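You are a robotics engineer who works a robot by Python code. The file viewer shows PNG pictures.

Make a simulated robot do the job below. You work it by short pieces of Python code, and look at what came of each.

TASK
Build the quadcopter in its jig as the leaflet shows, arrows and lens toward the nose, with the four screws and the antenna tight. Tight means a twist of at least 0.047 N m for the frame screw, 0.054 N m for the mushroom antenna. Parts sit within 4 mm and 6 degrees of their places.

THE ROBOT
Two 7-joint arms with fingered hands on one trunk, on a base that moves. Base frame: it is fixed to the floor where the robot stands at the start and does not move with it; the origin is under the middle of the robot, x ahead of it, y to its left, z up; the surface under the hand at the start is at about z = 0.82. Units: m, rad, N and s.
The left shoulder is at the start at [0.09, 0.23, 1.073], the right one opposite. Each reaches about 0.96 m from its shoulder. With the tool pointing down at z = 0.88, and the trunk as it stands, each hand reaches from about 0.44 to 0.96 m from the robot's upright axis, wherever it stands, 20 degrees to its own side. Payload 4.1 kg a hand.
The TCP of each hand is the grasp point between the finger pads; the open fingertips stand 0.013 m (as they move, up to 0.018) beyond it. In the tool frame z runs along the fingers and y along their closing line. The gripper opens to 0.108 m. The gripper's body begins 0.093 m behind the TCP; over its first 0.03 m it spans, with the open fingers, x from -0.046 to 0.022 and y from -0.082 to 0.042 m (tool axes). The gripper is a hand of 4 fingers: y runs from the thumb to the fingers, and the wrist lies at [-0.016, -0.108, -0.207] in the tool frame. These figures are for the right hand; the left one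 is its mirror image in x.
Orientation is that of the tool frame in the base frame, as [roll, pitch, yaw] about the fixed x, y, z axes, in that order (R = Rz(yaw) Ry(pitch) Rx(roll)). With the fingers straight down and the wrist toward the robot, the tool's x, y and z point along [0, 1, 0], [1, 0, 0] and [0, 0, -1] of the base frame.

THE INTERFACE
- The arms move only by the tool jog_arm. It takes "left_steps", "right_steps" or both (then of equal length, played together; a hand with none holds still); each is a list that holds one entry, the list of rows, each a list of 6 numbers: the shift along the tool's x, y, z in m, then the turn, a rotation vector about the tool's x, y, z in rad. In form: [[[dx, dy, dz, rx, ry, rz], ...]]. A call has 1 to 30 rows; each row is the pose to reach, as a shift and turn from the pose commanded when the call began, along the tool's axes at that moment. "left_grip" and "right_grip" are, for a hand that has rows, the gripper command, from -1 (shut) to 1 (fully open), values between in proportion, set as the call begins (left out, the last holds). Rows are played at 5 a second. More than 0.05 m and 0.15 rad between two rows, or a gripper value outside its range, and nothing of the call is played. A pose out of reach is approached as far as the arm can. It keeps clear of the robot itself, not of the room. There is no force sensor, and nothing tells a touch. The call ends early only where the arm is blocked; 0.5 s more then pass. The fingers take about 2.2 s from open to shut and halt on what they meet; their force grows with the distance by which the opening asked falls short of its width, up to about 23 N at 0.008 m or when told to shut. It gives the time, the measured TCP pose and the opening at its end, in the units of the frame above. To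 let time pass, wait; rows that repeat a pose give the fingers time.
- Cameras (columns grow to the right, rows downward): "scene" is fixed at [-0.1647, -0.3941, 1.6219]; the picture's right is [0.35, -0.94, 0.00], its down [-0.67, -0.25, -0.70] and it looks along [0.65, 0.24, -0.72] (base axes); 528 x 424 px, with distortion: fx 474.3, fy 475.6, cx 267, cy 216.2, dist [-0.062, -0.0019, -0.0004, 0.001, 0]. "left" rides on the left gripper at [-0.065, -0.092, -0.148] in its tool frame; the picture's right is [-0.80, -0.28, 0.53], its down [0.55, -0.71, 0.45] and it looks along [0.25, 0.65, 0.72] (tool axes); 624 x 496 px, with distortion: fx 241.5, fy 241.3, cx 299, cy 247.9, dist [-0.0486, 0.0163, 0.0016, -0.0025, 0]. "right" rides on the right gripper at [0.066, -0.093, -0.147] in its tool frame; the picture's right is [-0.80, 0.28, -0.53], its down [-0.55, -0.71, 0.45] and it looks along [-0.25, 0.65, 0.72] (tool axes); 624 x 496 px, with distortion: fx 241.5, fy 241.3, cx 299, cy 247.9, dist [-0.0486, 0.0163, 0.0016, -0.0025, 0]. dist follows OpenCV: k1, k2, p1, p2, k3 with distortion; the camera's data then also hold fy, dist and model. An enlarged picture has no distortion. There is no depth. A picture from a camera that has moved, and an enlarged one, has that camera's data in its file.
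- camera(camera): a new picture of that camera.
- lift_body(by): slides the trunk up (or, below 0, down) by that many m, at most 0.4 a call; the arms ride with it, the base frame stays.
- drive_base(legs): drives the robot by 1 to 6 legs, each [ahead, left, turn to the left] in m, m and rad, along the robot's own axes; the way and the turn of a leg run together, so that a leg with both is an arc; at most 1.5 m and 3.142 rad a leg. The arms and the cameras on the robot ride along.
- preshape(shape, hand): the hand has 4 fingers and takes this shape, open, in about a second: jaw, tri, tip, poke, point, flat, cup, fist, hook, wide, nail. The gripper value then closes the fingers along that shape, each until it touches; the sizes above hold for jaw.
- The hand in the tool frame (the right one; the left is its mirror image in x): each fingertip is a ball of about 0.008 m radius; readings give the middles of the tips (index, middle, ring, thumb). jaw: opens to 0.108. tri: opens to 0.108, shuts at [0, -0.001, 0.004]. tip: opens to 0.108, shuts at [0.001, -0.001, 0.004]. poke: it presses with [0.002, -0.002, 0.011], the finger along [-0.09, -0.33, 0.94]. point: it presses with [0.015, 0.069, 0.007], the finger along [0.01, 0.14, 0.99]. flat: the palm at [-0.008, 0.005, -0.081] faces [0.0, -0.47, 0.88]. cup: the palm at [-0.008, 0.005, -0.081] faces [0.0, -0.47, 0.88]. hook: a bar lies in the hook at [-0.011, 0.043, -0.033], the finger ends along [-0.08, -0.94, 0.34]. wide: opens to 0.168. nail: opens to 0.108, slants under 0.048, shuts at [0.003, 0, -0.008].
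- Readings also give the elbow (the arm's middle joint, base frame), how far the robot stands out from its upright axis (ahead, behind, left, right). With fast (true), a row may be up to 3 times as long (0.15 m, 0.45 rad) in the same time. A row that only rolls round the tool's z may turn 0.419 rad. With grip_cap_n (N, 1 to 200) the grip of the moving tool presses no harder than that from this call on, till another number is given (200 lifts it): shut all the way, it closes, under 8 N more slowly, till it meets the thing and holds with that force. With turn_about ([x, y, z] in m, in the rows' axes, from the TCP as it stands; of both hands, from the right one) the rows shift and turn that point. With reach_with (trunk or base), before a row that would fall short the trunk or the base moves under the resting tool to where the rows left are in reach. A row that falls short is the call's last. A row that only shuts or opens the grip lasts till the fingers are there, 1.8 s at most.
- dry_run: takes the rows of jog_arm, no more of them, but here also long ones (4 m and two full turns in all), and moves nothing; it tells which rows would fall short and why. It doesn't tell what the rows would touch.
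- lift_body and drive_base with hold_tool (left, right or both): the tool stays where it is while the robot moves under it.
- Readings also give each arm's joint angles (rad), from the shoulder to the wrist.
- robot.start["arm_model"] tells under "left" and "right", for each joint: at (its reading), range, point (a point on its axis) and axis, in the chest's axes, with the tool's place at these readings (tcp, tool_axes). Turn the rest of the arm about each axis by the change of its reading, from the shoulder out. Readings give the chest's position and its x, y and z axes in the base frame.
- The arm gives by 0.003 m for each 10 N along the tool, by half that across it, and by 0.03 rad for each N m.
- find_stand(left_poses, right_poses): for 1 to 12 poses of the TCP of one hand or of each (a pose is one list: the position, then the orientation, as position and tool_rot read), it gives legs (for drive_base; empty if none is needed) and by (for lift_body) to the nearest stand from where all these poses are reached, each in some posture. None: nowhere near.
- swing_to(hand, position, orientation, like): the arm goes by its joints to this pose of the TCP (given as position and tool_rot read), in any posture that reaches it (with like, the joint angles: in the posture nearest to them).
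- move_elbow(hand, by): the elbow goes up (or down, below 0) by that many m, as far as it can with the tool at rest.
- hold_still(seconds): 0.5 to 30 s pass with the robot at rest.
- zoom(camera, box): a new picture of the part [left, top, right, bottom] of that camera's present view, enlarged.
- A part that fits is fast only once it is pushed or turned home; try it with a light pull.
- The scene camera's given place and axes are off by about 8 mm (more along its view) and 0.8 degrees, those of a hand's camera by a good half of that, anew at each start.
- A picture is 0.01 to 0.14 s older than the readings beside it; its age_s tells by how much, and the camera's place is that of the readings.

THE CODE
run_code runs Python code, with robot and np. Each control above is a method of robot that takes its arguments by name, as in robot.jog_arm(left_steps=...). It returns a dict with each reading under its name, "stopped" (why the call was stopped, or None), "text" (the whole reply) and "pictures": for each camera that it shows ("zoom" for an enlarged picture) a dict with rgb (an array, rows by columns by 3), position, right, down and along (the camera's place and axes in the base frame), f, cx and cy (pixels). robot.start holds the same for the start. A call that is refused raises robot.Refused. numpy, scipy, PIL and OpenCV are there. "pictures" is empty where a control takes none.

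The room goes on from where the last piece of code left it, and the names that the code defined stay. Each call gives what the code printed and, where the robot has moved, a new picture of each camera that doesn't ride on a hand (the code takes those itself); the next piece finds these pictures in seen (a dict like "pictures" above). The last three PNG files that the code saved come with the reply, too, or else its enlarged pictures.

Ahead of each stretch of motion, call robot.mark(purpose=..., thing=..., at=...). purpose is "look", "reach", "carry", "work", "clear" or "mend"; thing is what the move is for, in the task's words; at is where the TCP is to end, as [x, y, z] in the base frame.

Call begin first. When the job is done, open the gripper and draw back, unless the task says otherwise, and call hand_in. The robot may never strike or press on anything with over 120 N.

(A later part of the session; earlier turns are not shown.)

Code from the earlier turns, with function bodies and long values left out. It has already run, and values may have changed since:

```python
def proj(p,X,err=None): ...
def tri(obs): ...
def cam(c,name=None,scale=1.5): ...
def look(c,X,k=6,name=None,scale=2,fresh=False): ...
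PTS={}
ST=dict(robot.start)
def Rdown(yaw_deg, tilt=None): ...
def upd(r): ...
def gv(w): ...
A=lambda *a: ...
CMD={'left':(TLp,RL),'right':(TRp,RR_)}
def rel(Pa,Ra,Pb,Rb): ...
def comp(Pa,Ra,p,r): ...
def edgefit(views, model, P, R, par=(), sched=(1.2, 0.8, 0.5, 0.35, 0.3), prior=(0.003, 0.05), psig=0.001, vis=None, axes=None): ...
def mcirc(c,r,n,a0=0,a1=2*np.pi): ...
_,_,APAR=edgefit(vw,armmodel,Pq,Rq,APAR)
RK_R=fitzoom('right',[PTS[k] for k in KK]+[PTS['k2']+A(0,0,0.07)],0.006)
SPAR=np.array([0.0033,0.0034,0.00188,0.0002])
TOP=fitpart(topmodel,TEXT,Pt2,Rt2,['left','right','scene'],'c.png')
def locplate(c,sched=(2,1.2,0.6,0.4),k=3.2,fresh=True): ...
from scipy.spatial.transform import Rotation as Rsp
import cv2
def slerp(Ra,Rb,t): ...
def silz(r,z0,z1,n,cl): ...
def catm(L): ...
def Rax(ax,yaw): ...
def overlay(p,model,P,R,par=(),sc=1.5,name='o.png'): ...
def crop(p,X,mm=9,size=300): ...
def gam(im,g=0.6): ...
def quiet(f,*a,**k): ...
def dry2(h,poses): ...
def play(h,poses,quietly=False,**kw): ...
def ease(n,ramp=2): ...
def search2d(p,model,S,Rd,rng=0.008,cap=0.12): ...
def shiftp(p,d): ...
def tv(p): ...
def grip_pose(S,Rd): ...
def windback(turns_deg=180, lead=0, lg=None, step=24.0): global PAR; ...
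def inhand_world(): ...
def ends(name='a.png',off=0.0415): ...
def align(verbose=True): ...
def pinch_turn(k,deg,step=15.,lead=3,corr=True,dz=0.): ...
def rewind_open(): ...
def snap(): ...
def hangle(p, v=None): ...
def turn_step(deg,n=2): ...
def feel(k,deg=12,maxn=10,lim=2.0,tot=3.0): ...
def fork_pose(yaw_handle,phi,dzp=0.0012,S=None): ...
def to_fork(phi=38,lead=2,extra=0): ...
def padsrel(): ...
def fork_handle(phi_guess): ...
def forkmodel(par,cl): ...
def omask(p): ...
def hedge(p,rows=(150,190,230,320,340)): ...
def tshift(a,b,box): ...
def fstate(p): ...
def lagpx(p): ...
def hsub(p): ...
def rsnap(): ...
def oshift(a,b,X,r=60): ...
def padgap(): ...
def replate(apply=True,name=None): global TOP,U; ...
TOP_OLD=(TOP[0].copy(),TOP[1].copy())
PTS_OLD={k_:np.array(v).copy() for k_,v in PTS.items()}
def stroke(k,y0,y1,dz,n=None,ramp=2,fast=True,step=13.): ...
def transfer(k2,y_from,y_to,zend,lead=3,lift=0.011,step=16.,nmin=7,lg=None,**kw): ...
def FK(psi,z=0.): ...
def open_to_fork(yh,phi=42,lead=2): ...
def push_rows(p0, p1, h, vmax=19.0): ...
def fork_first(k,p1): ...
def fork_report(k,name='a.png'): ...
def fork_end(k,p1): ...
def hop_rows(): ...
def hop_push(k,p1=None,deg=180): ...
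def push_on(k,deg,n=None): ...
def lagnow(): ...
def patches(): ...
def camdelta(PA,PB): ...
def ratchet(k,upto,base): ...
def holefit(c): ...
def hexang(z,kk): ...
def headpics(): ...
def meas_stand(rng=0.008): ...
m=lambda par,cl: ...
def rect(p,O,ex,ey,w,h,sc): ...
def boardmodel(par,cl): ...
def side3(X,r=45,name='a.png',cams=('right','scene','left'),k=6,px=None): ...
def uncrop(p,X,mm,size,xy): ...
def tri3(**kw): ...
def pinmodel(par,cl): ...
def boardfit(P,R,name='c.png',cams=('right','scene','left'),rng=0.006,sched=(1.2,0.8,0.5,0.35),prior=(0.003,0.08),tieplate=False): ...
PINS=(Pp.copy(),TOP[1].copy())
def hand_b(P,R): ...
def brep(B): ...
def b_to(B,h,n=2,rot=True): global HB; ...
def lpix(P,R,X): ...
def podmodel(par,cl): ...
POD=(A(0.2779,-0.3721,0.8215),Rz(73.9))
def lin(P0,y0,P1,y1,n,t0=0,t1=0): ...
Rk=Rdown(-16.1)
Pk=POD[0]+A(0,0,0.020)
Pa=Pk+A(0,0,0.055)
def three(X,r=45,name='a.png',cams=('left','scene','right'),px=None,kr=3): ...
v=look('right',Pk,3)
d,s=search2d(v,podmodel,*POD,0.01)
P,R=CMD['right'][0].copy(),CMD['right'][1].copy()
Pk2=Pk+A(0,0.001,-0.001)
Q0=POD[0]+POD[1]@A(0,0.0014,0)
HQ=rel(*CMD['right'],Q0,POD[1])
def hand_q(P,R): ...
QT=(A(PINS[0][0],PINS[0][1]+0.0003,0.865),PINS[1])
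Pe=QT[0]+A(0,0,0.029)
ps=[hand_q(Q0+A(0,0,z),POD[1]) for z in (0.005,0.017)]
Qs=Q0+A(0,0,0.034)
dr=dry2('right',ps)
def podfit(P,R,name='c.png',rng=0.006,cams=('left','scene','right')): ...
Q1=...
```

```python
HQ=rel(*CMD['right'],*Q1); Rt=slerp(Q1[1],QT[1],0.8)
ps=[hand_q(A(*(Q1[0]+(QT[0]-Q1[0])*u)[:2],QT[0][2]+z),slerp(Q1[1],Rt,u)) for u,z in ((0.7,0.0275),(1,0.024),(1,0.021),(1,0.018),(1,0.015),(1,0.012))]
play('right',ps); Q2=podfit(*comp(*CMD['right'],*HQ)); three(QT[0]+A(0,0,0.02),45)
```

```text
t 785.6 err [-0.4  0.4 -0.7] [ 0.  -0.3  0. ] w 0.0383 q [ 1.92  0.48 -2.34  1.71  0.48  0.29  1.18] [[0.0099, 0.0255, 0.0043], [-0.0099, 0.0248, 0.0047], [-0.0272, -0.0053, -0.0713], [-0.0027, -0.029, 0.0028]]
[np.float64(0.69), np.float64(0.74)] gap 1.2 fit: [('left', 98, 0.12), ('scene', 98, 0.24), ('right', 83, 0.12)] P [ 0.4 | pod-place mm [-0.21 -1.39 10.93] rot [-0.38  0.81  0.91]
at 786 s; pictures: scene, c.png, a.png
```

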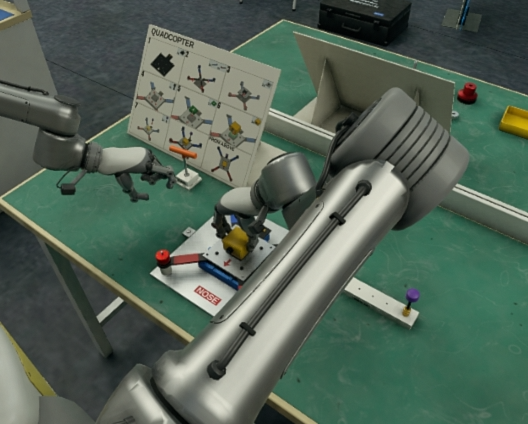

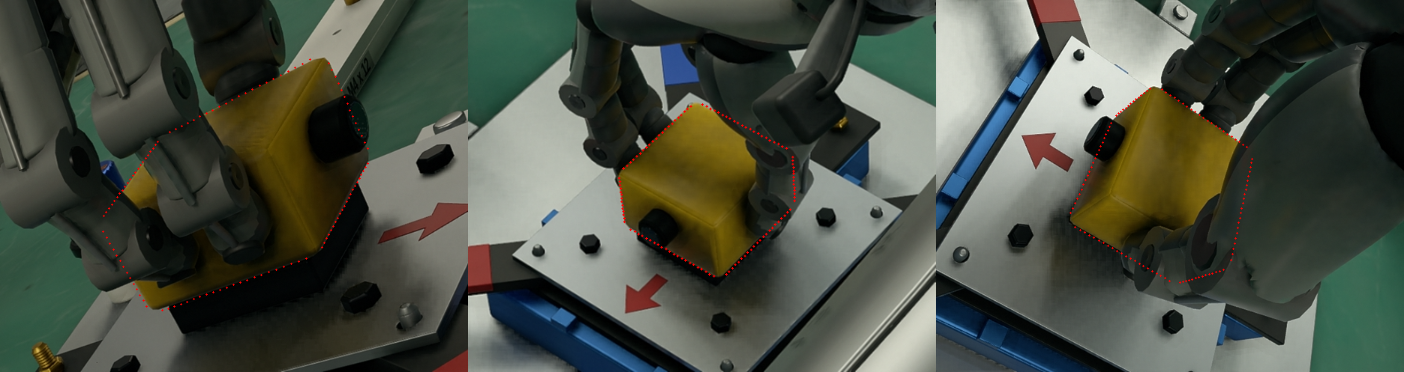

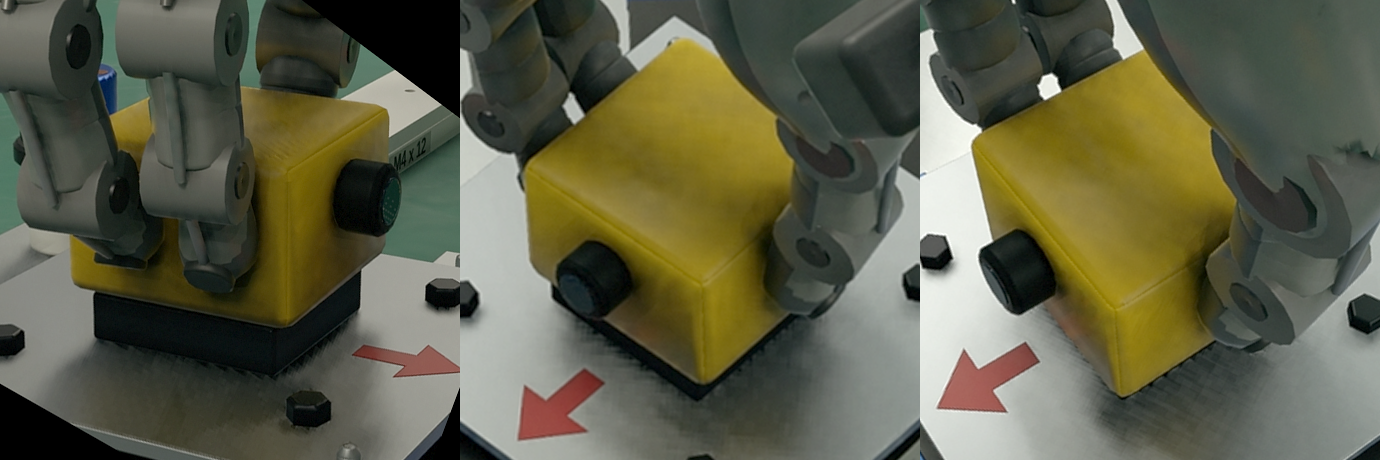

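```python
P,R=CMD['right'][0].copy(),CMD['right'][1].copy(); d=A(0.0002,0.001,0)
play('right',[(P+d*u+A(0,0,z),R) for u,z in ((0.8,-0.002),(1,-0.0045),(1,-0.007),(1,-0.0095),(1,-0.012),(1,-0.014))])
Q3=podfit(QT[0]+A(0,0,0.001),QT[1],rng=0.004); three(QT[0]+A(0,0,0.015),45)
```

```text
t 787.3 err [ 0.8 -0.4  2. ] [ 0.  -0.3  0. ] w 0.037 q [ 1.9   0.48 -2.33  1.7   0.48  0.28  1.17] [[0.0099, 0.0255, 0.0043], [-0.0092, 0.0253, 0.0038], [-0.0272, -0.0053, -0.0713], [-0.0027, -0.029, 0.0028]]
[np.float64(0.67), np.float64(0.74)] gap 0.4 fit: [('left', 97, 0.14), ('scene', 92, 0.28), ('right', 87, 0.13)] P [ 0.4 | pod-place mm [-0.64 -0.02  0.02] rot [-0.56  0.39  0.71]
at 787 s; pictures: scene, c.png, a.png
```

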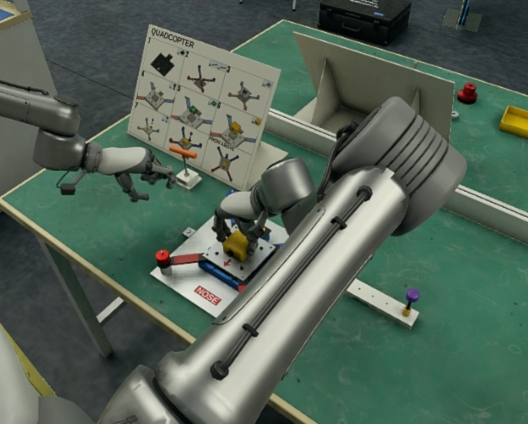

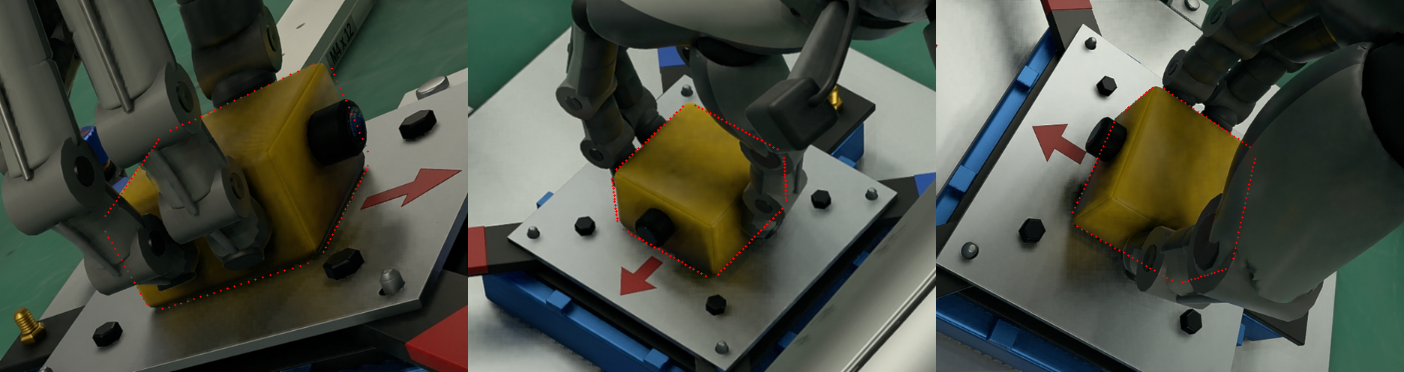

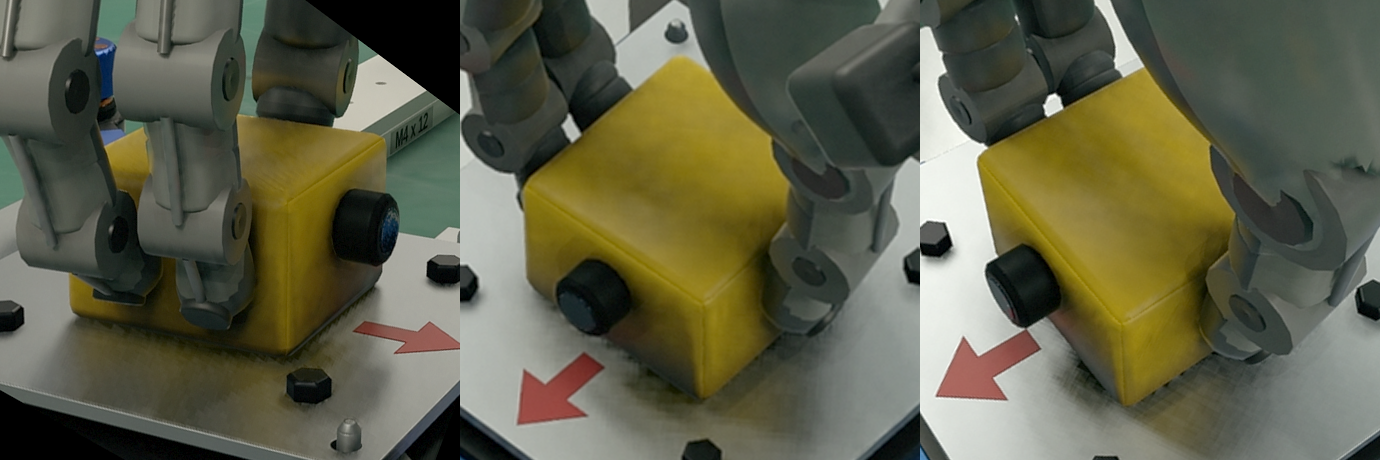

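```python
robot.mark(purpose='work',thing='yellow camera pod: press home and try with a light pull',at=CMD['right'][0].tolist())
P,R=CMD['right'][0].copy(),CMD['right'][1].copy()
def podz(name=None):
    cam('left'); quiet(locplate,'left'); return look('left',QT[0]+A(0,0,0.015),6)
za=podz()
play('right',[(P+A(0,0,z),R) for z in (-0.002,-0.0035)]); zb=podz()
play('right',[(P+A(0,0,z),R) for z in (0.0,0.004,0.0055)]); zc=podz()
X=QT[0]+A(0,0,0.012); cv2.imwrite('a.png',np.hstack([gam(crop(z,X,40,460),0.7) for z in (za,zb,zc)]))
Q4=podfit(QT[0]+A(0,0,0.001),QT[1],rng=0.004)
```

```text
t 788.1 err [2.5 1.  4.7] [ 0.  -0.3  0. ] w 0.0371 q [ 1.89  0.47 -2.33  1.7   0.48  0.28  1.17] [[0.0099, 0.024, 0.0042], [-0.0092, 0.0253, 0.0038], [-0.0272, -0.0053, -0.0713], [-0.0023, -0.0291, 0.0034]]
 t 788.8 err [ 0.4  0.6 -2.2] [ 0.1 -0.3  0.1] w 0.0371 q [ 1.9   0.47 -2.34  1.7   0.48  0.28  1.17] [[0.0099, 0.0249, 0.0038], [-0.0092, 0.0253, 0.0038], [-0.0272, -0.0053, -0.0713], [-0.0013, -0.0279, 0.0031]]
[np.float64(0.7), np.float64(0.74)] gap 0.3 fit: [('left', 99, 0.11), ('scene', 100, 0.26), ('right', 91, 0.11)] P [ 0. | pod-place mm [ 0.37 -0.42 -0.04] rot [-0.46  0.75  1.01]
at 789 s; pictures: scene, a.png, c.png
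```

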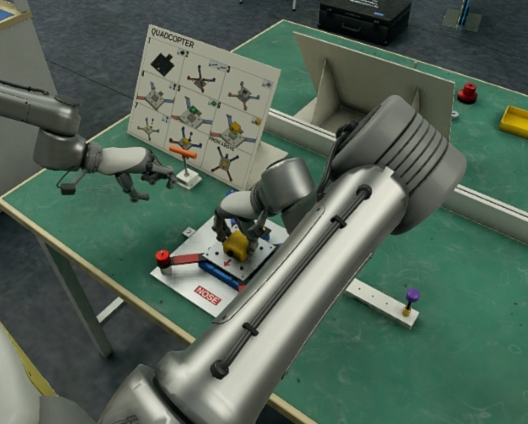

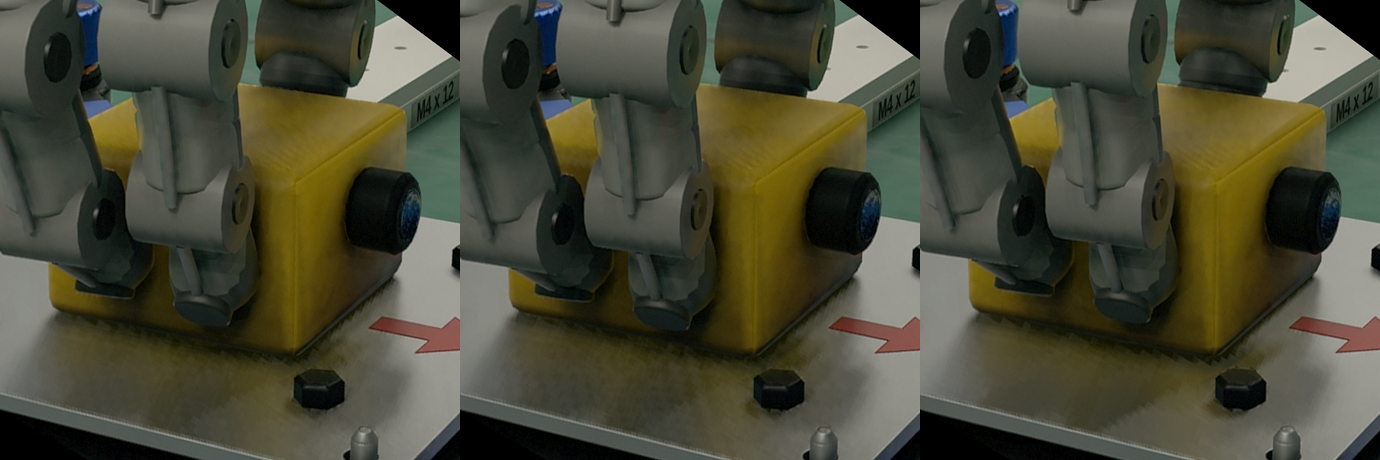

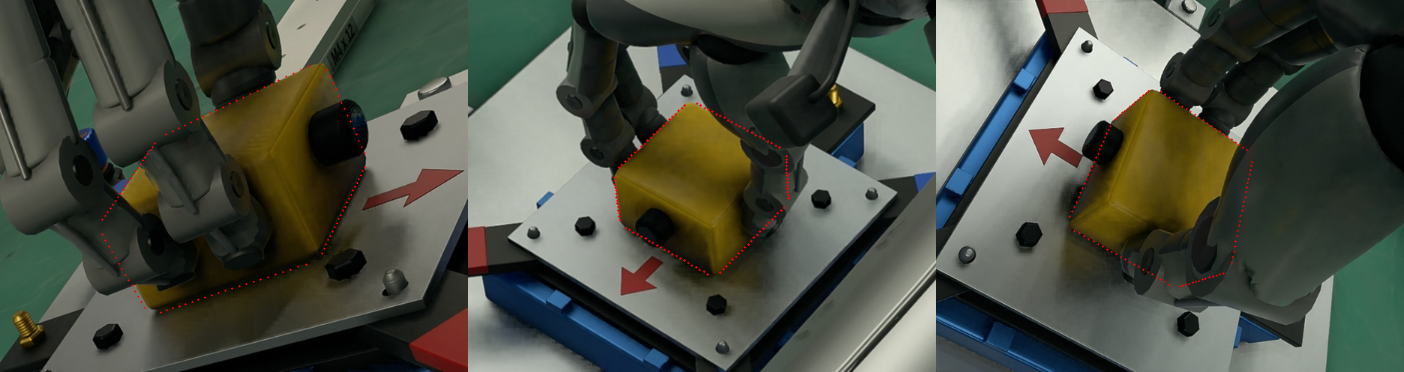

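```python
play('right',[(P+A(0,0,z),R) for z in (0.0065,0.0075)]); zd=podz()
cv2.imwrite('a.png',np.hstack([gam(crop(z,X,40,460),0.7) for z in (za,zc,zd)]))
Q4=podfit(QT[0]+A(0,0,0.001),QT[1],rng=0.004)
```

```text
t 789.6 err [-0.1 -0.1 -2. ] [ 0.1 -0.3  0. ] w 0.0371 q [ 1.91  0.48 -2.33  1.71  0.48  0.28  1.18] [[0.0099, 0.0249, 0.0038], [-0.0092, 0.0253, 0.0038], [-0.0272, -0.0053, -0.0713], [-0.0013, -0.0279, 0.0031]]
[np.float64(0.7), np.float64(0.74)] gap 0.1 fit: [('left', 102, 0.13), ('scene', 90, 0.24), ('right', 91, 0.36)] P [ 0. | pod-place mm [-0.2   1.22  2.43] rot [ 0.92  0.3  -0.11]
at 790 s; pictures: scene, a.png, c.png
```

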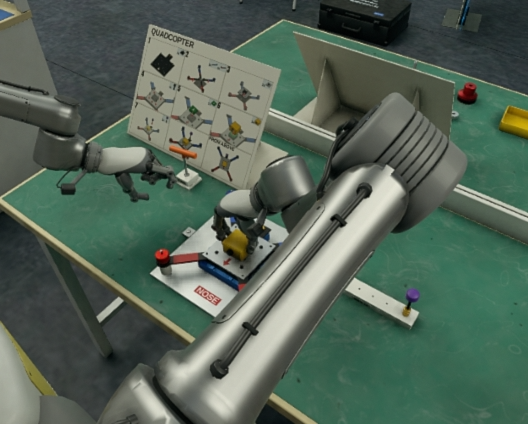

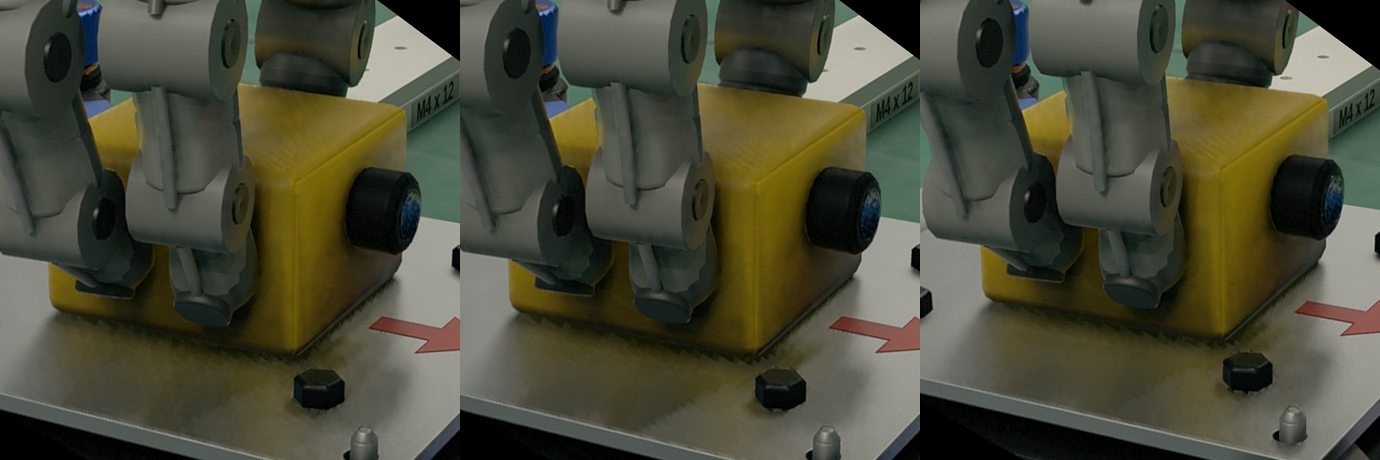

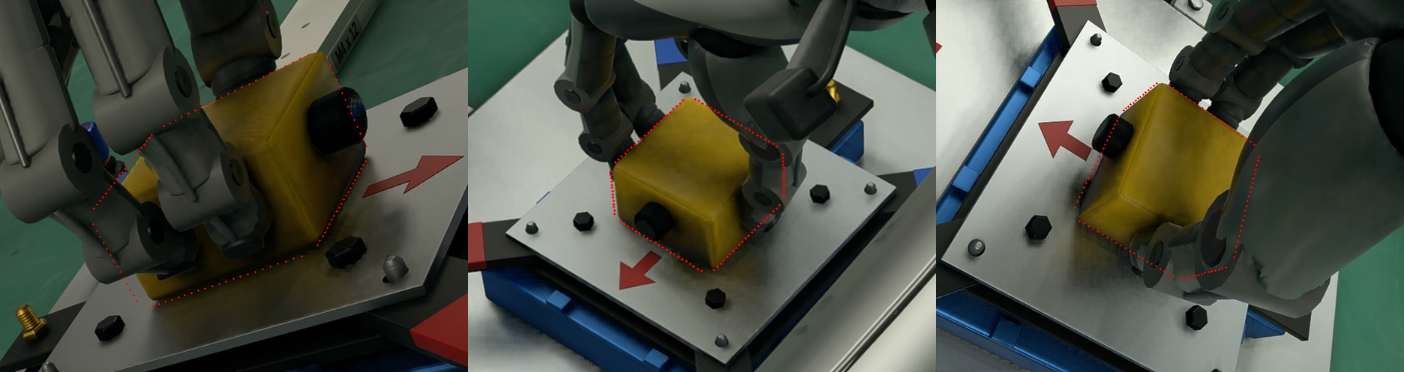

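```python
play('right',[(P+A(0,0,z),R) for z in (0.0055,0.0035,0.0015,0.0005)]); ze=podz()
cv2.imwrite('a.png',np.hstack([gam(crop(z,X,40,460),0.7) for z in (za,zd,ze)]))
Q4=podfit(QT[0]+A(0,0,0.001),QT[1],rng=0.004); replate(False,name='b.png')
```

```text
t 790.8 err [ 1.3 -0.1  1.1] [ 0.  -0.4 -0.1] w 0.037 q [ 1.9   0.48 -2.33  1.7   0.48  0.27  1.17] [[0.0106, 0.0242, 0.0039], [-0.0092, 0.0253, 0.0038], [-0.0272, -0.0053, -0.0713], [-0.0013, -0.0279, 0.0031]]
[np.float64(0.69), np.float64(0.75)] gap 0.5 fit: [('left', 100, 0.15), ('scene', 92, 0.34), ('right', 91, 0.12)] P [ 0. | pod-place mm [-0.59  0.58  0.33] rot [-0.11  0.13  1.17]
 fit: [('scene', 255, 0.11)] P [ 0.4059  shift [-0.02  0.2   0.  ] turn 0.56
at 791 s; pictures: scene, a.png, c.png, b.png
```

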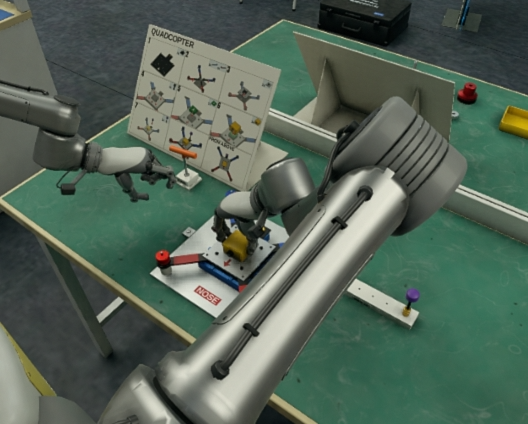

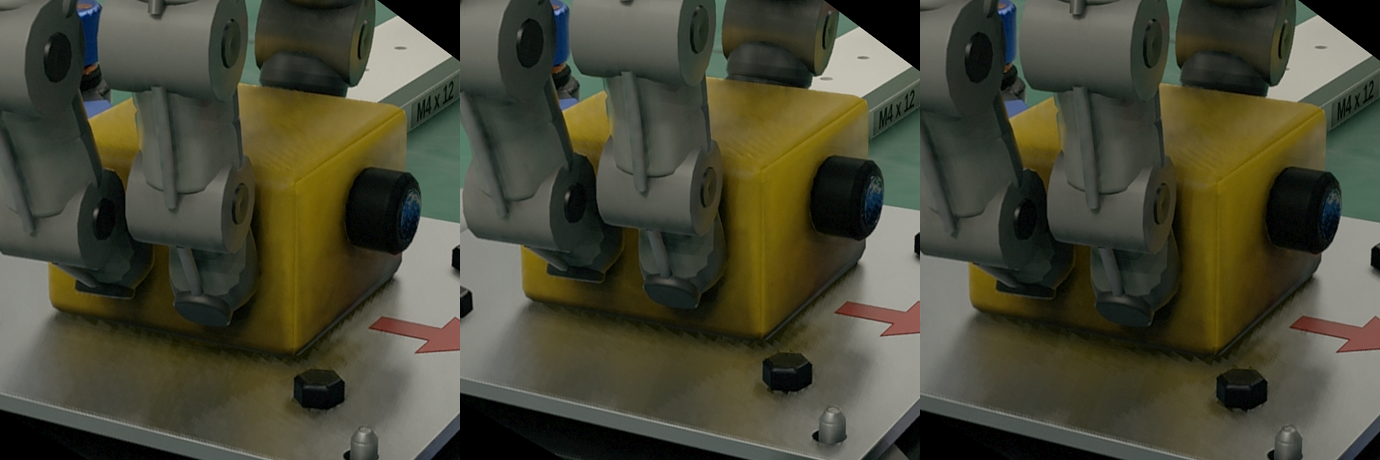

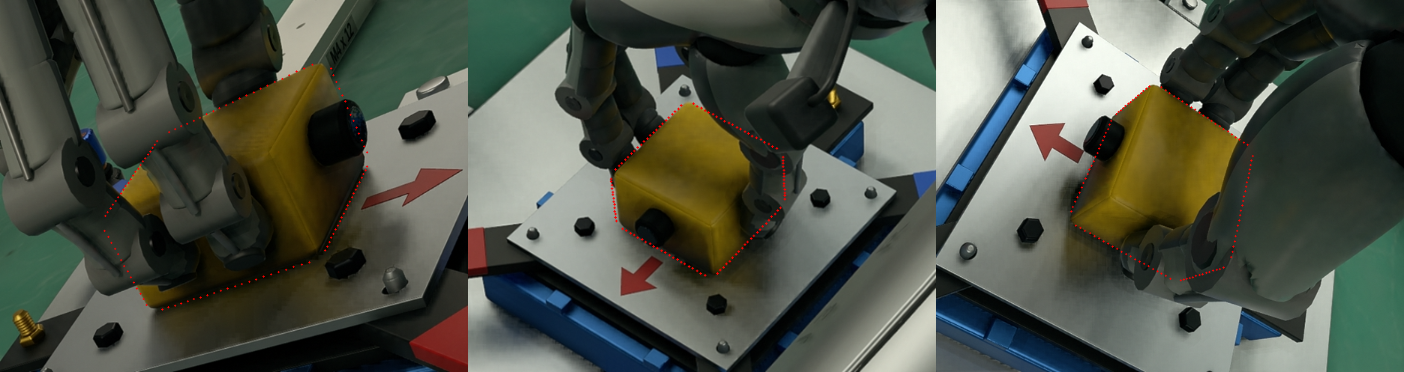

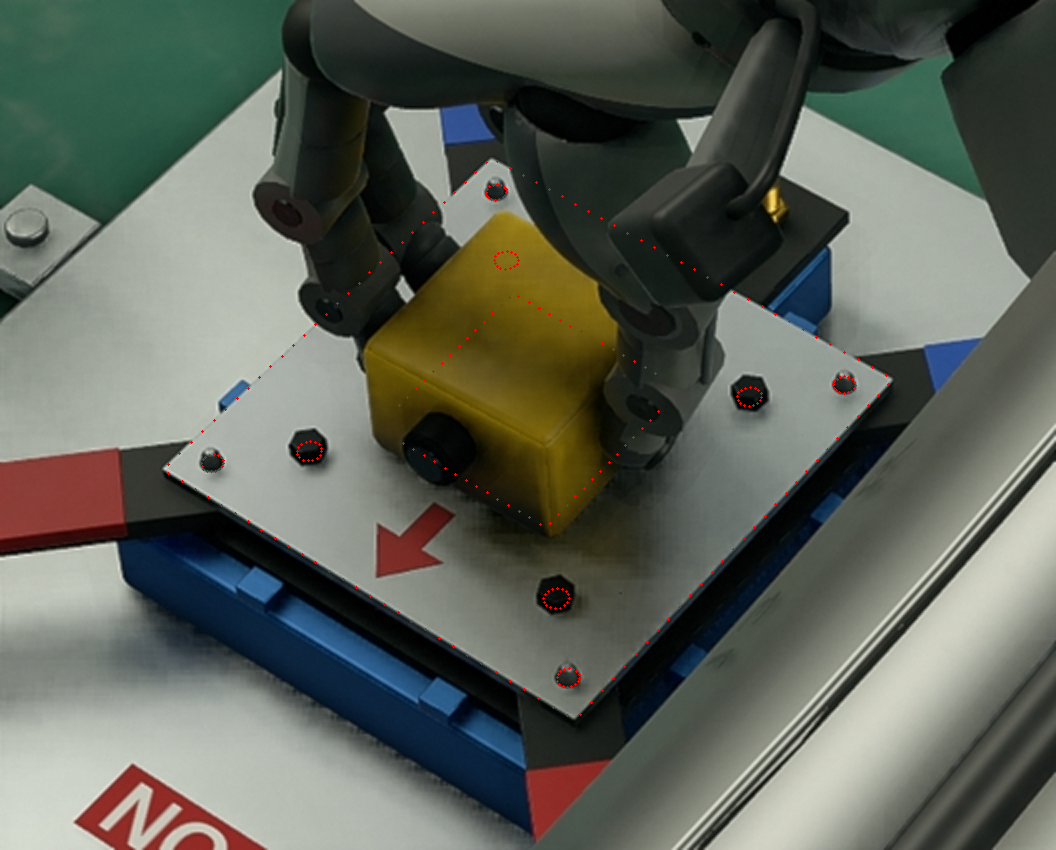

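```python
replate(); cam('left'); quiet(locplate,'left'); cam('right')
X=A(0.3915,-0.457,0.872)
cv2.imwrite('a.png',np.hstack([gam(crop(p,X,45,460),0.7) for p in (look('scene',X,6),look('left',X,6),RK_R)]))
X=PTS['sma']; cv2.imwrite('b.png',np.hstack([gam(crop(look(c,X,6),X,14,460),0.7) for c in ('scene','left','right')]))
print(PTS['sma'])
```

```text
fit: [('scene', 252, 0.11)] P [ 0.4059  shift [-0.02  0.2   0.  ] turn 0.55
[ 0.4857 -0.1306  0.8678]
at 791 s; pictures: a.png, b.png
```

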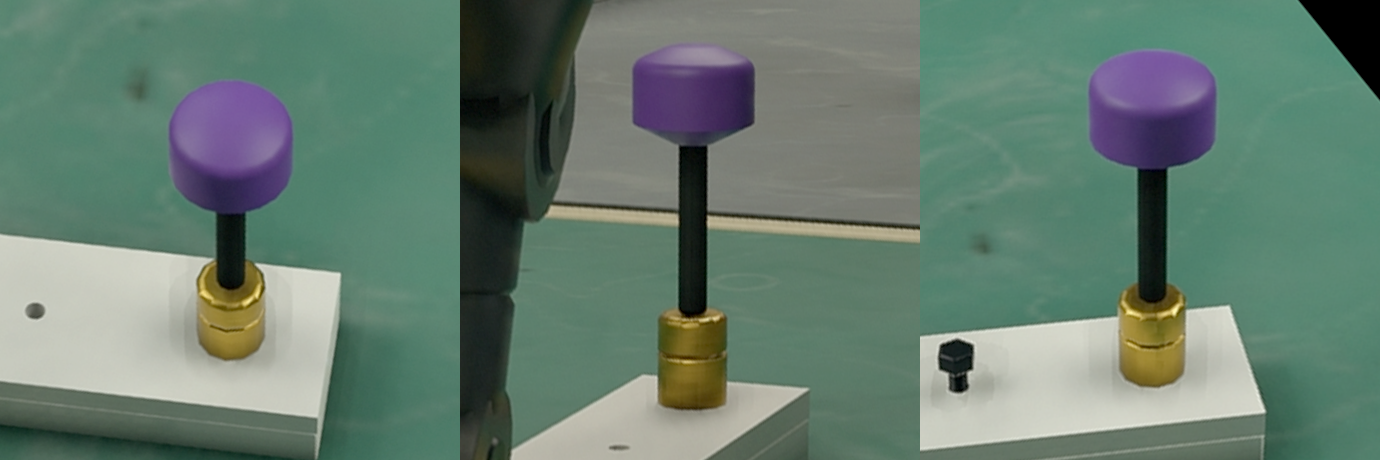

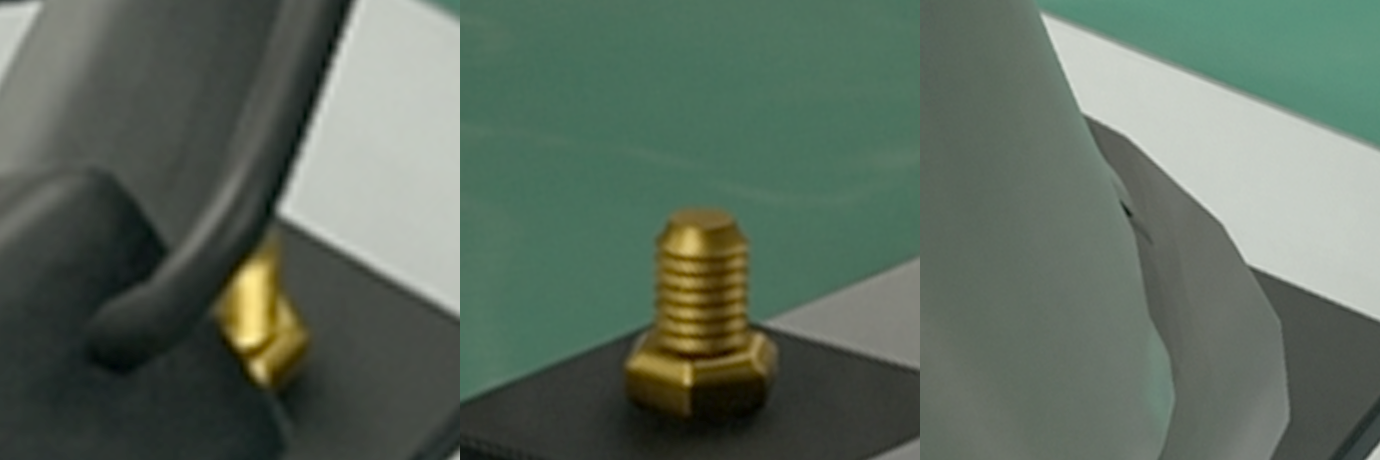

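```python
def front(r,z,cl,n=14,w=1.25):
    a=np.arctan2(cl[1],cl[0]); return mcirc([0,0,z],r,n,a-w,a+w)
def antmodel(par,cl,cap=True):
    rn,hn,rr,rc,z0,z1=(APAR if len(par)==0 else par)
    L=silz(rn,0.001,hn-0.0015,10,cl)+silz(rr,hn+0.006,z0-0.012,12,cl)+[front(rn-0.0002,0.0001,cl)]
    if cap: L+=silz(rc,z0+0.001,z1-0.001,9,cl)+[front(rc,z0,cl,16)]
    return catm(L)
APAR=A(0.0068,0.017,0.0028,0.0122,0.055,0.066); X0=A(0.3915,-0.457,0.8375)
vs=[look(c,X0+A(0,0,0.035),6) for c in ('scene','left')]
ds=[search2d(p,antmodel,X0,np.eye(3),0.008) for p in vs]; Pn,e=tri([(p,proj(p,X0)+d) for p,(d,_) in zip(vs,ds)]); print(ds,Pn,e)
Pa,Ra,pa=edgefit(vs,antmodel,Pn,np.eye(3),APAR,sched=(1.5,1.0,0.6,0.4,0.3),prior=(0.004,0.02))
cv2.imwrite('a.png',np.hstack([cv2.resize(overlay(v,antmodel,Pa,Ra,par=pa,sc=1,name=None),(624,496)) for v in vs]))
Sm=PTS['sma']; P,R=CMD['right']; Pg=Pa+A(0,0,0.064)
for yp in (40,73,110,150):
    ps=lin(P,73.4,P+A(0,0,0.06),73.4,1)+lin(P+A(0,0,0.06),73.4,Pg+A(0,0,0.05),yp,5)+lin(Pg,yp,Pg,yp,1)+lin(Pg+A(0,0,0.05),yp,Sm+A(0,0,0.08),110,5)+lin(Sm+A(0,0,0.06),110,Sm+A(0,0,0.06),20,5)+lin(Sm+A(0,0,0.06),20,Sm+A(0,0,0.06),350,12)
    try: print(yp,dry2('right',ps))
    except Exception as e: print(yp,e)
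```

```text
[(array([ 1., -1.]), np.float64(0.9476864130385497)), (array([ 1., -2.]), np.float64(0.9869728159132254))] [ 0.3912 -0.4572  0.8381] [0.0002817668228991778, 0.0002817668228992869]
 fit: [('scene', 92, 0.06), ('left', 91, 0.05)] P [ 0.391  -0.4571  0.8373] ypr [ 0.   -0.14  0.  ] [ 6.74 17.01  2.78 11.69 55.98 66.  ]
40 right hand would fall short: row 22, 23, 24, 25, 26, 27, 28, 29 (row 22: joint 3 at its end (1 is at the shoulder); short by 0.002 m and 0.367 rad; another posture of the arm reaches the last pose; with reach_with the robot looks for a place from which the rows are in reach)
73 right hand would fall short: row 22, 23, 24, 25, 26, 27, 28 (row 22: joint 3 at its end (1 is at the shoulder); short by 0.002 m and 0.367 rad; another posture of the arm reaches the last pose; with reach_with the robot looks for a place from which the rows are in reach)
110 right hand would fall short: row 22, 23, 24, 25, 26, 27, 28, 29 (row 22: joint 3 at its end (1 is at the shoulder); short by 0.002 m and 0.367 rad; another posture of the arm reaches the last pose; with reach_with the robot looks for a place from which the rows are in reach)
150 right hand would fall short: row 22, 23, 24, 25, 26, 27, 28 (row 22: joint 3 at its end (1 is at the shoulder); short by 0.002 m and 0.367 rad; another posture of the arm reaches the last pose; with reach_with the robot looks for a place from which the rows are in reach)
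at 791 s; pictures: scene, a.png
```

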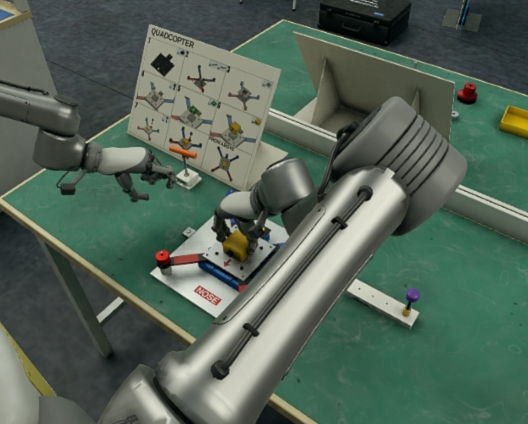

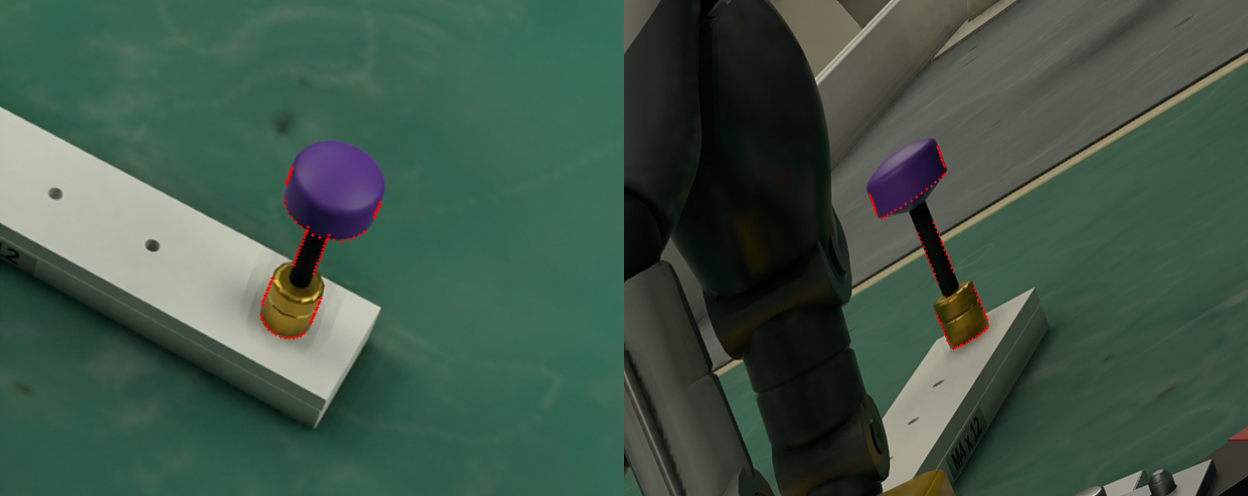

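```python
APAR=A(0.00674,0.017,0.00278,0.0117,0.056,0.067); ANT=(Pa.copy(),np.eye(3)); Sg=Sm+A(0,0,0.06)
for yp,ye in ((20,100),(60,100),(-20,60)):
    ps=lin(P,73.4,P+A(0,0,0.06),73.4,1)+lin(P+A(0,0,0.06),73.4,Pg+A(0,0,0.05),yp,3)+lin(Pg,yp,Pg,yp,1)+lin(Pg+A(0,0,0.05),yp,Sg+A(0,0,0.02),ye,4)+lin(Sg,ye,Sg,ye-300,20)
    try: print(yp,ye,dry2('right',ps))
    except Exception as e: print(yp,e)
Pl_,Rl_=CMD['left']
ps=lin(Pl_,-60,Sg+A(0,0,0.05),0,5,-25,0)+lin(Sg,0,Sg,270,12)+lin(Sg,270,Sg,-60,12)
print('left',dry2('left',ps))
ps=lin(Pl_,-60,A(0.42,-0.15,0.98),-50,5,-25,0)+lin(A(0.42,-0.15,0.98),-50,Pg+A(0,0,0.04),-55,4)+lin(Pg,-55,Pg,-55,1)+lin(Pg+A(0,0,0.05),-55,Sg+A(0,0,0.02),90,8)
print('left rack',dry2('left',ps))
```

```text
20 100 right hand would fall short: row 26, 27, 28, 29 (row 26: joint 6, 7 at its end (1 is at the shoulder); short by 0.001 m and 0.279 rad; no clear posture reaches the last pose from here; it does with the base 0.1 m ahead and 0.0 to the left; it does with the tool turned by [-0.175, -0.489, 0.0] rad about the base axes; with reach_with the robot looks for a place from which the rows are in reach)
60 100 right hand would fall short: row 26, 27, 28, 29 (row 26: joint 6 at its end (1 is at the shoulder); short by 0.0 m and 0.279 rad; no clear posture reaches the last pose from here; it does with the base 0.1 m ahead and 0.0 to the left; it does with the tool turned by [-0.175, -0.489, 0.0] rad about the base axes; with reach_with the robot looks for a place from which the rows are in reach)
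-20 60 right hand would fall short: row 23, 24, 25, 26, 27, 28, 29 (row 23: joint 6, 7 at its end (1 is at the shoulder); short by 0.001 m and 0.07 rad; another posture of the arm reaches the last pose; with reach_with the robot looks for a place from which the rows are in reach)
left left hand would fall short: row 5, 6, 7, 8, 9, 10, 11, 12, 13, 14, 20, 21, 22, 23, 24, 25, 26, 27, 28 (row 5: the arm would meet the other arm; short by 0.023 m and 0.105 rad; another posture of the arm reaches the last pose; with reach_with the robot looks for a place from which the rows are in reach)
left rack left hand would fall short: row 5, 6, 7, 8, 9, 10, 11, 12, 13, 14, 15, 16, 17, 18 (row 5: the arm would meet the other arm; short by 0.022 m and 0.035 rad; the last pose is in reach with the trunk moved by -0.05 m; with reach_with the robot looks for a place from which the rows are in reach)
at 791 s; pictures: scene
```

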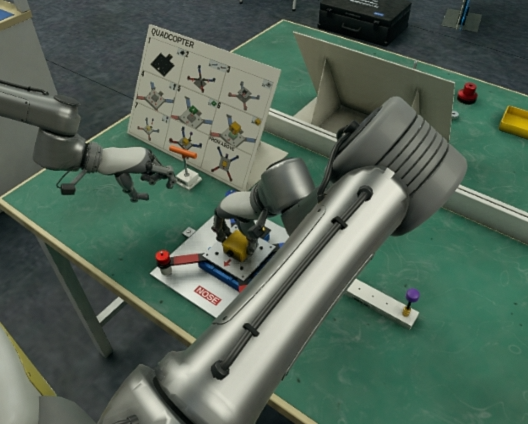

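```python
P,R=CMD['right'][0].copy(),CMD['right'][1].copy(); Rk=Rdown(75); Pg=ANT[0]+A(0,0,0.0652)-Rk@A(0,0.001,0); Pa_=Pg+A(0,0,0.032)
ps=[(P,R)]*3+[(P+A(0,0,z),R) for z in (0.006,0.018,0.036)]; Pt=P+A(0,0,0.055)
for t in ease(13,3):
    Q=Pt+(Pa_-Pt)*t; Q[2]+=0.022*np.sin(np.pi*t**0.7); ps.append((Q,slerp(R,Rk,t)))
dr=dry2('right',ps); print(dr,Pt,Pa_)
if 'every row' in dr:
    robot.mark(purpose='clear',thing='yellow camera pod, fast on the frame',at=Pt.tolist())
    play('right',ps[:7],right_grip=gv(0.066),grip_cap_n=200,quietly=True)
    robot.mark(purpose='reach',thing='mushroom antenna',at=Pg.tolist())
    play('right',ps[7:],right_grip=gv(0.045),fast=True)
    replate(); three(ANT[0]+A(0,0,0.075),45); Q5=podfit(QT[0],QT[1],rng=0.003,cams=('left','scene'))
```

```text
every row is in reach [ 0.4065 -0.1057  0.9365] [ 0.3908 -0.4581  0.9345]
 t 797.3 err [-0.1  1.5  1.1] [0.3 0.1 0.3] w 0.0459 q [ 1.64  1.03 -2.19  1.24 -0.19  0.99  1.28] [[0.0087, 0.03, 0.0033], [-0.0096, 0.0293, 0.0035], [-0.0274, -0.0077, -0.0593], [-0.0029, -0.0309, 0.0035]]
 fit: [('scene', 246, 0.09)] P [ 0.406   shift [0.04 0.05 0.  ] turn -0.00
[np.float64(0.89), np.float64(0.94)] gap 0.0 fit: [('left', 108, 0.06), ('scene', 108, 0.21)] P [ 0.4066 -0.1079  0.8651 | pod-place mm [-0.36 -0.    0.11] rot [ 0.18 -0.42  2.16]
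at 797 s; pictures: scene, a.png, c.png
```

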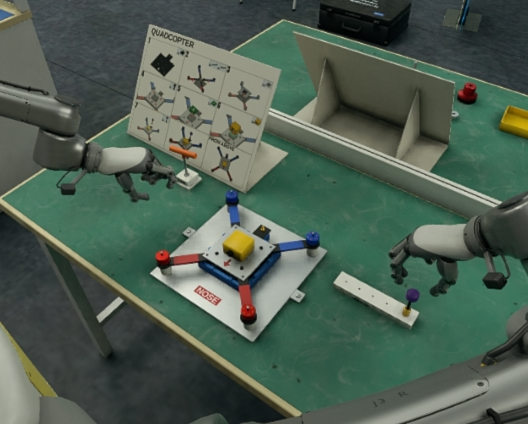

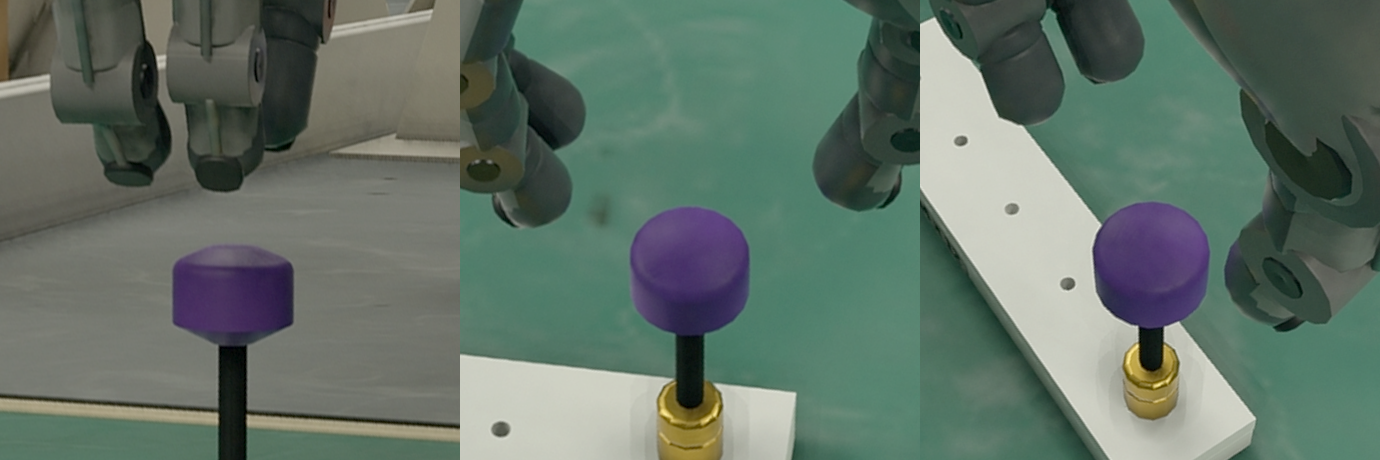

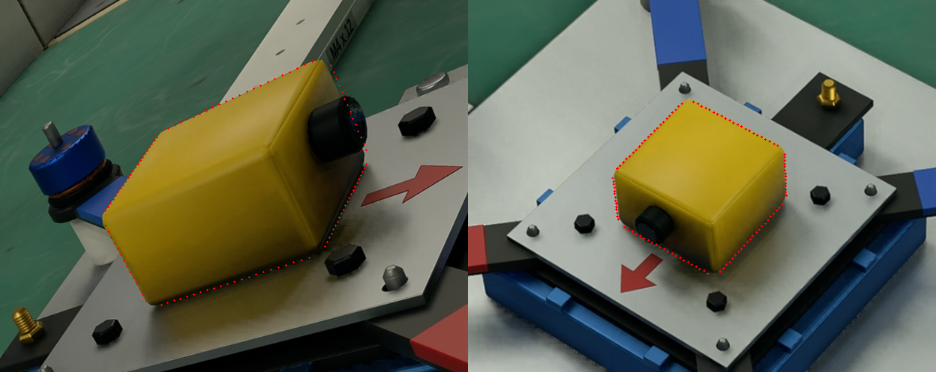

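```python
Xc=ANT[0]+A(0,0,0.075); V={}
for c in ('left','scene','right'):
    p=look(c,Xc,6 if c!='right' else 3); d,s=search2d(p,antmodel,ANT[0],np.eye(3),0.005); V[c+'0']=p; V[c]=shiftp(p,d); print(c,d,round(s,2))
def tri3(**kw):
    X,e=tri([(V[c],uncrop(V[c+'0'],Xc,45,460,xy)) for c,xy in kw.items()]); print((Rk.T@(X-ANT[0]-A(0,0,0.0615))*1000).round(1),(np.array(e)*1000).round(1)); return X
bi=tri3(left=(226,142),scene=(72,187),right=(105,85)); bm=tri3(left=(133,138),scene=(85,108),right=(183,45)); bt=tri3(scene=(395,170),right=(348,265))
def smamodel(par,cl):
    r,rt,hc,h=(SPAR if len(par)==0 else par); a=np.arctan2(cl[1],cl[0])
    return catm(silz(r,-h+0.0012,-hc-0.0003,10,cl)+[mcirc([0,0,0],rt,14,a+1.7,a+2*np.pi-1.7)])
SPAR=A(0.0028,0.0019,0.0016,0.0083); Sm0=TOP[0]+TOP[1]@TOP_OLD[1].T@(PTS_OLD['sma']-TOP_OLD[0])
vs=[look(c,Sm0,6) for c in ('scene','left')]; ds=[search2d(p,smamodel,Sm0,np.eye(3),0.003) for p in vs]; Pn,e=tri([(p,proj(p,Sm0)+d) for p,(d,_) in zip(vs,ds)]); print(ds,Pn,e)
Ps,Rs,ps_=edgefit(vs,smamodel,Pn,np.eye(3),SPAR,sched=(0.6,0.4,0.3),prior=(0.002,0.003)); SMA=Ps.copy()
ims=[]
for v in vs:
    q=dict(v); q['rgb']=np.ascontiguousarray(overlay(v,smamodel,Ps,Rs,par=ps_,sc=1,name=None)[:,:,::-1]); ims+=[gam(crop(v,Ps,14,340),0.7),gam(crop(q,Ps,14,340),0.7)]
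cv2.imwrite('a.png',np.hstack(ims))
```

```text
left [ 0. -1.] 0.99
scene [ 0. -1.] 0.96
right [2. 0.] 0.91
[  9.1  29.2 -33.4] [0.2 0.2 0.4]
[ -9.4  29.4 -33.8] [0.4 0.6 0.2]
[ -1.4 -31.3 -36.5] [1.2 1.2]
[(array([0., 2.]), np.float64(0.9849769960998818)), (array([ 3., -4.]), np.float64(0.9726236294111867))] [ 0.4853 -0.1312  0.8682] [0.00010900009167909245, 0.00010900009167917324]
 fit: [('scene', 34, 0.3), ('left', 33, 0.04)] P [ 0.4852 -0.1311  0.8681] ypr [ 0.   -0.03 -0.08] [2.77 2.06 1.61 8.32]
at 797 s; pictures: a.png
```

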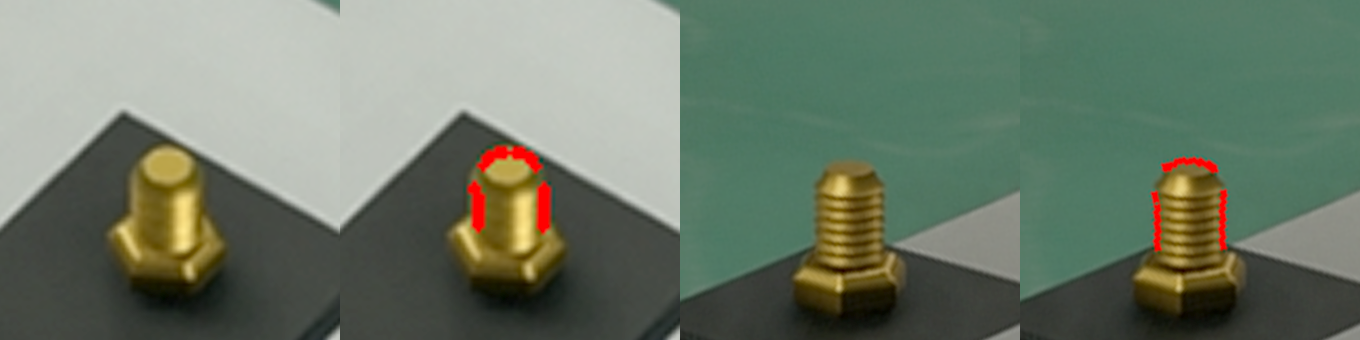

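```python
P,R=CMD['right'][0].copy(),CMD['right'][1].copy(); P1=P+A(0,0,-0.0345)
play('right',[(P+(P1-P)*t,R) for t in ease(6,2)],right_grip=gv(0.036)); three(ANT[0]+A(0,0,0.0615),32,'b.png')
play('right',[(P1,R)]*5,right_grip=-1,grip_cap_n=8); three(ANT[0]+A(0,0,0.045),50)
def antfit(P,R=None,name='c.png',rng=0.005,cams=('left','scene','right'),ref=None,free=0.06,tiefn=None):
    R=np.eye(3) if R is None else R
    cam('left'); quiet(locplate,'left'); cam('right'); X=P+R[:,2]*0.028; m=lambda par,cl:antmodel((),cl,cap=False)
    vs=[look(c,X,6 if c!='right' else 4) for c in cams]
    if tiefn: vs=[tiefn(v) for v in vs]
    ds=[search2d(p,m,P,R,rng) for p in vs[:2]]; Pn,e=tri([(p,proj(p,P)+d) for p,(d,_) in zip(vs,ds)])
    (P1,R1,_),s=quiet(edgefit,vs[:2],m,Pn,R,sched=(1.2,0.8,0.5,0.35),prior=(0.003,free))
    if len(vs)>2: d,s_=search2d(vs[2],m,P1,R1,0.005); print('third view off',(d/vs[2]['f']*0.24*1000).round(1),round(s_,2))
    R1=Rax(R1[:,2],0); print([round(d[1],2) for d in ds],'gap %.1f'%(e[0]*1000),s.strip()[:46],'| nut-ref mm',((P1-(SMA if ref is None else ref))*1000).round(2),'tilt',np.degrees(R1[:2,2]).round(1))
    if name: cv2.imwrite(name,np.hstack([cv2.resize(overlay(v,m,P1,R1,sc=1,name=None),(468,372)) for v in vs]))
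    return P1,R1
N0=antfit(ANT[0],ref=ANT[0])
```

```text
t 798.8 err [1.7 0.5 0.9] [0.1 0.1 0. ] w 0.0356 q [ 1.58  1.   -2.18  1.22 -0.18  0.96  1.24] [[0.0089, 0.0256, 0.0042], [-0.009, 0.026, 0.0041], [-0.0274, -0.0077, -0.0593], [-0.0016, -0.0255, 0.0024]]
 t 800.9 err [1.6 0.4 0.9] [0.1 0.  0. ] w 0.0167 q [ 1.58  1.   -2.18  1.22 -0.18  0.96  1.24] [[0.0087, 0.0159, 0.0041], [-0.0091, 0.0143, 0.0036], [-0.0274, -0.0065, -0.0672], [0.0, -0.018, 0.0028]]
third view off [-1.  -0.8] 0.95
[np.float64(1.0), np.float64(0.98)] gap 0.5 fit: [('left', 58, 0.03), ('scene', 57, 0.05)] | nut-ref mm [-0.8  -0.14  0.71] tilt [ 0.  -0.1]
at 801 s; pictures: scene, b.png, a.png, c.png
```

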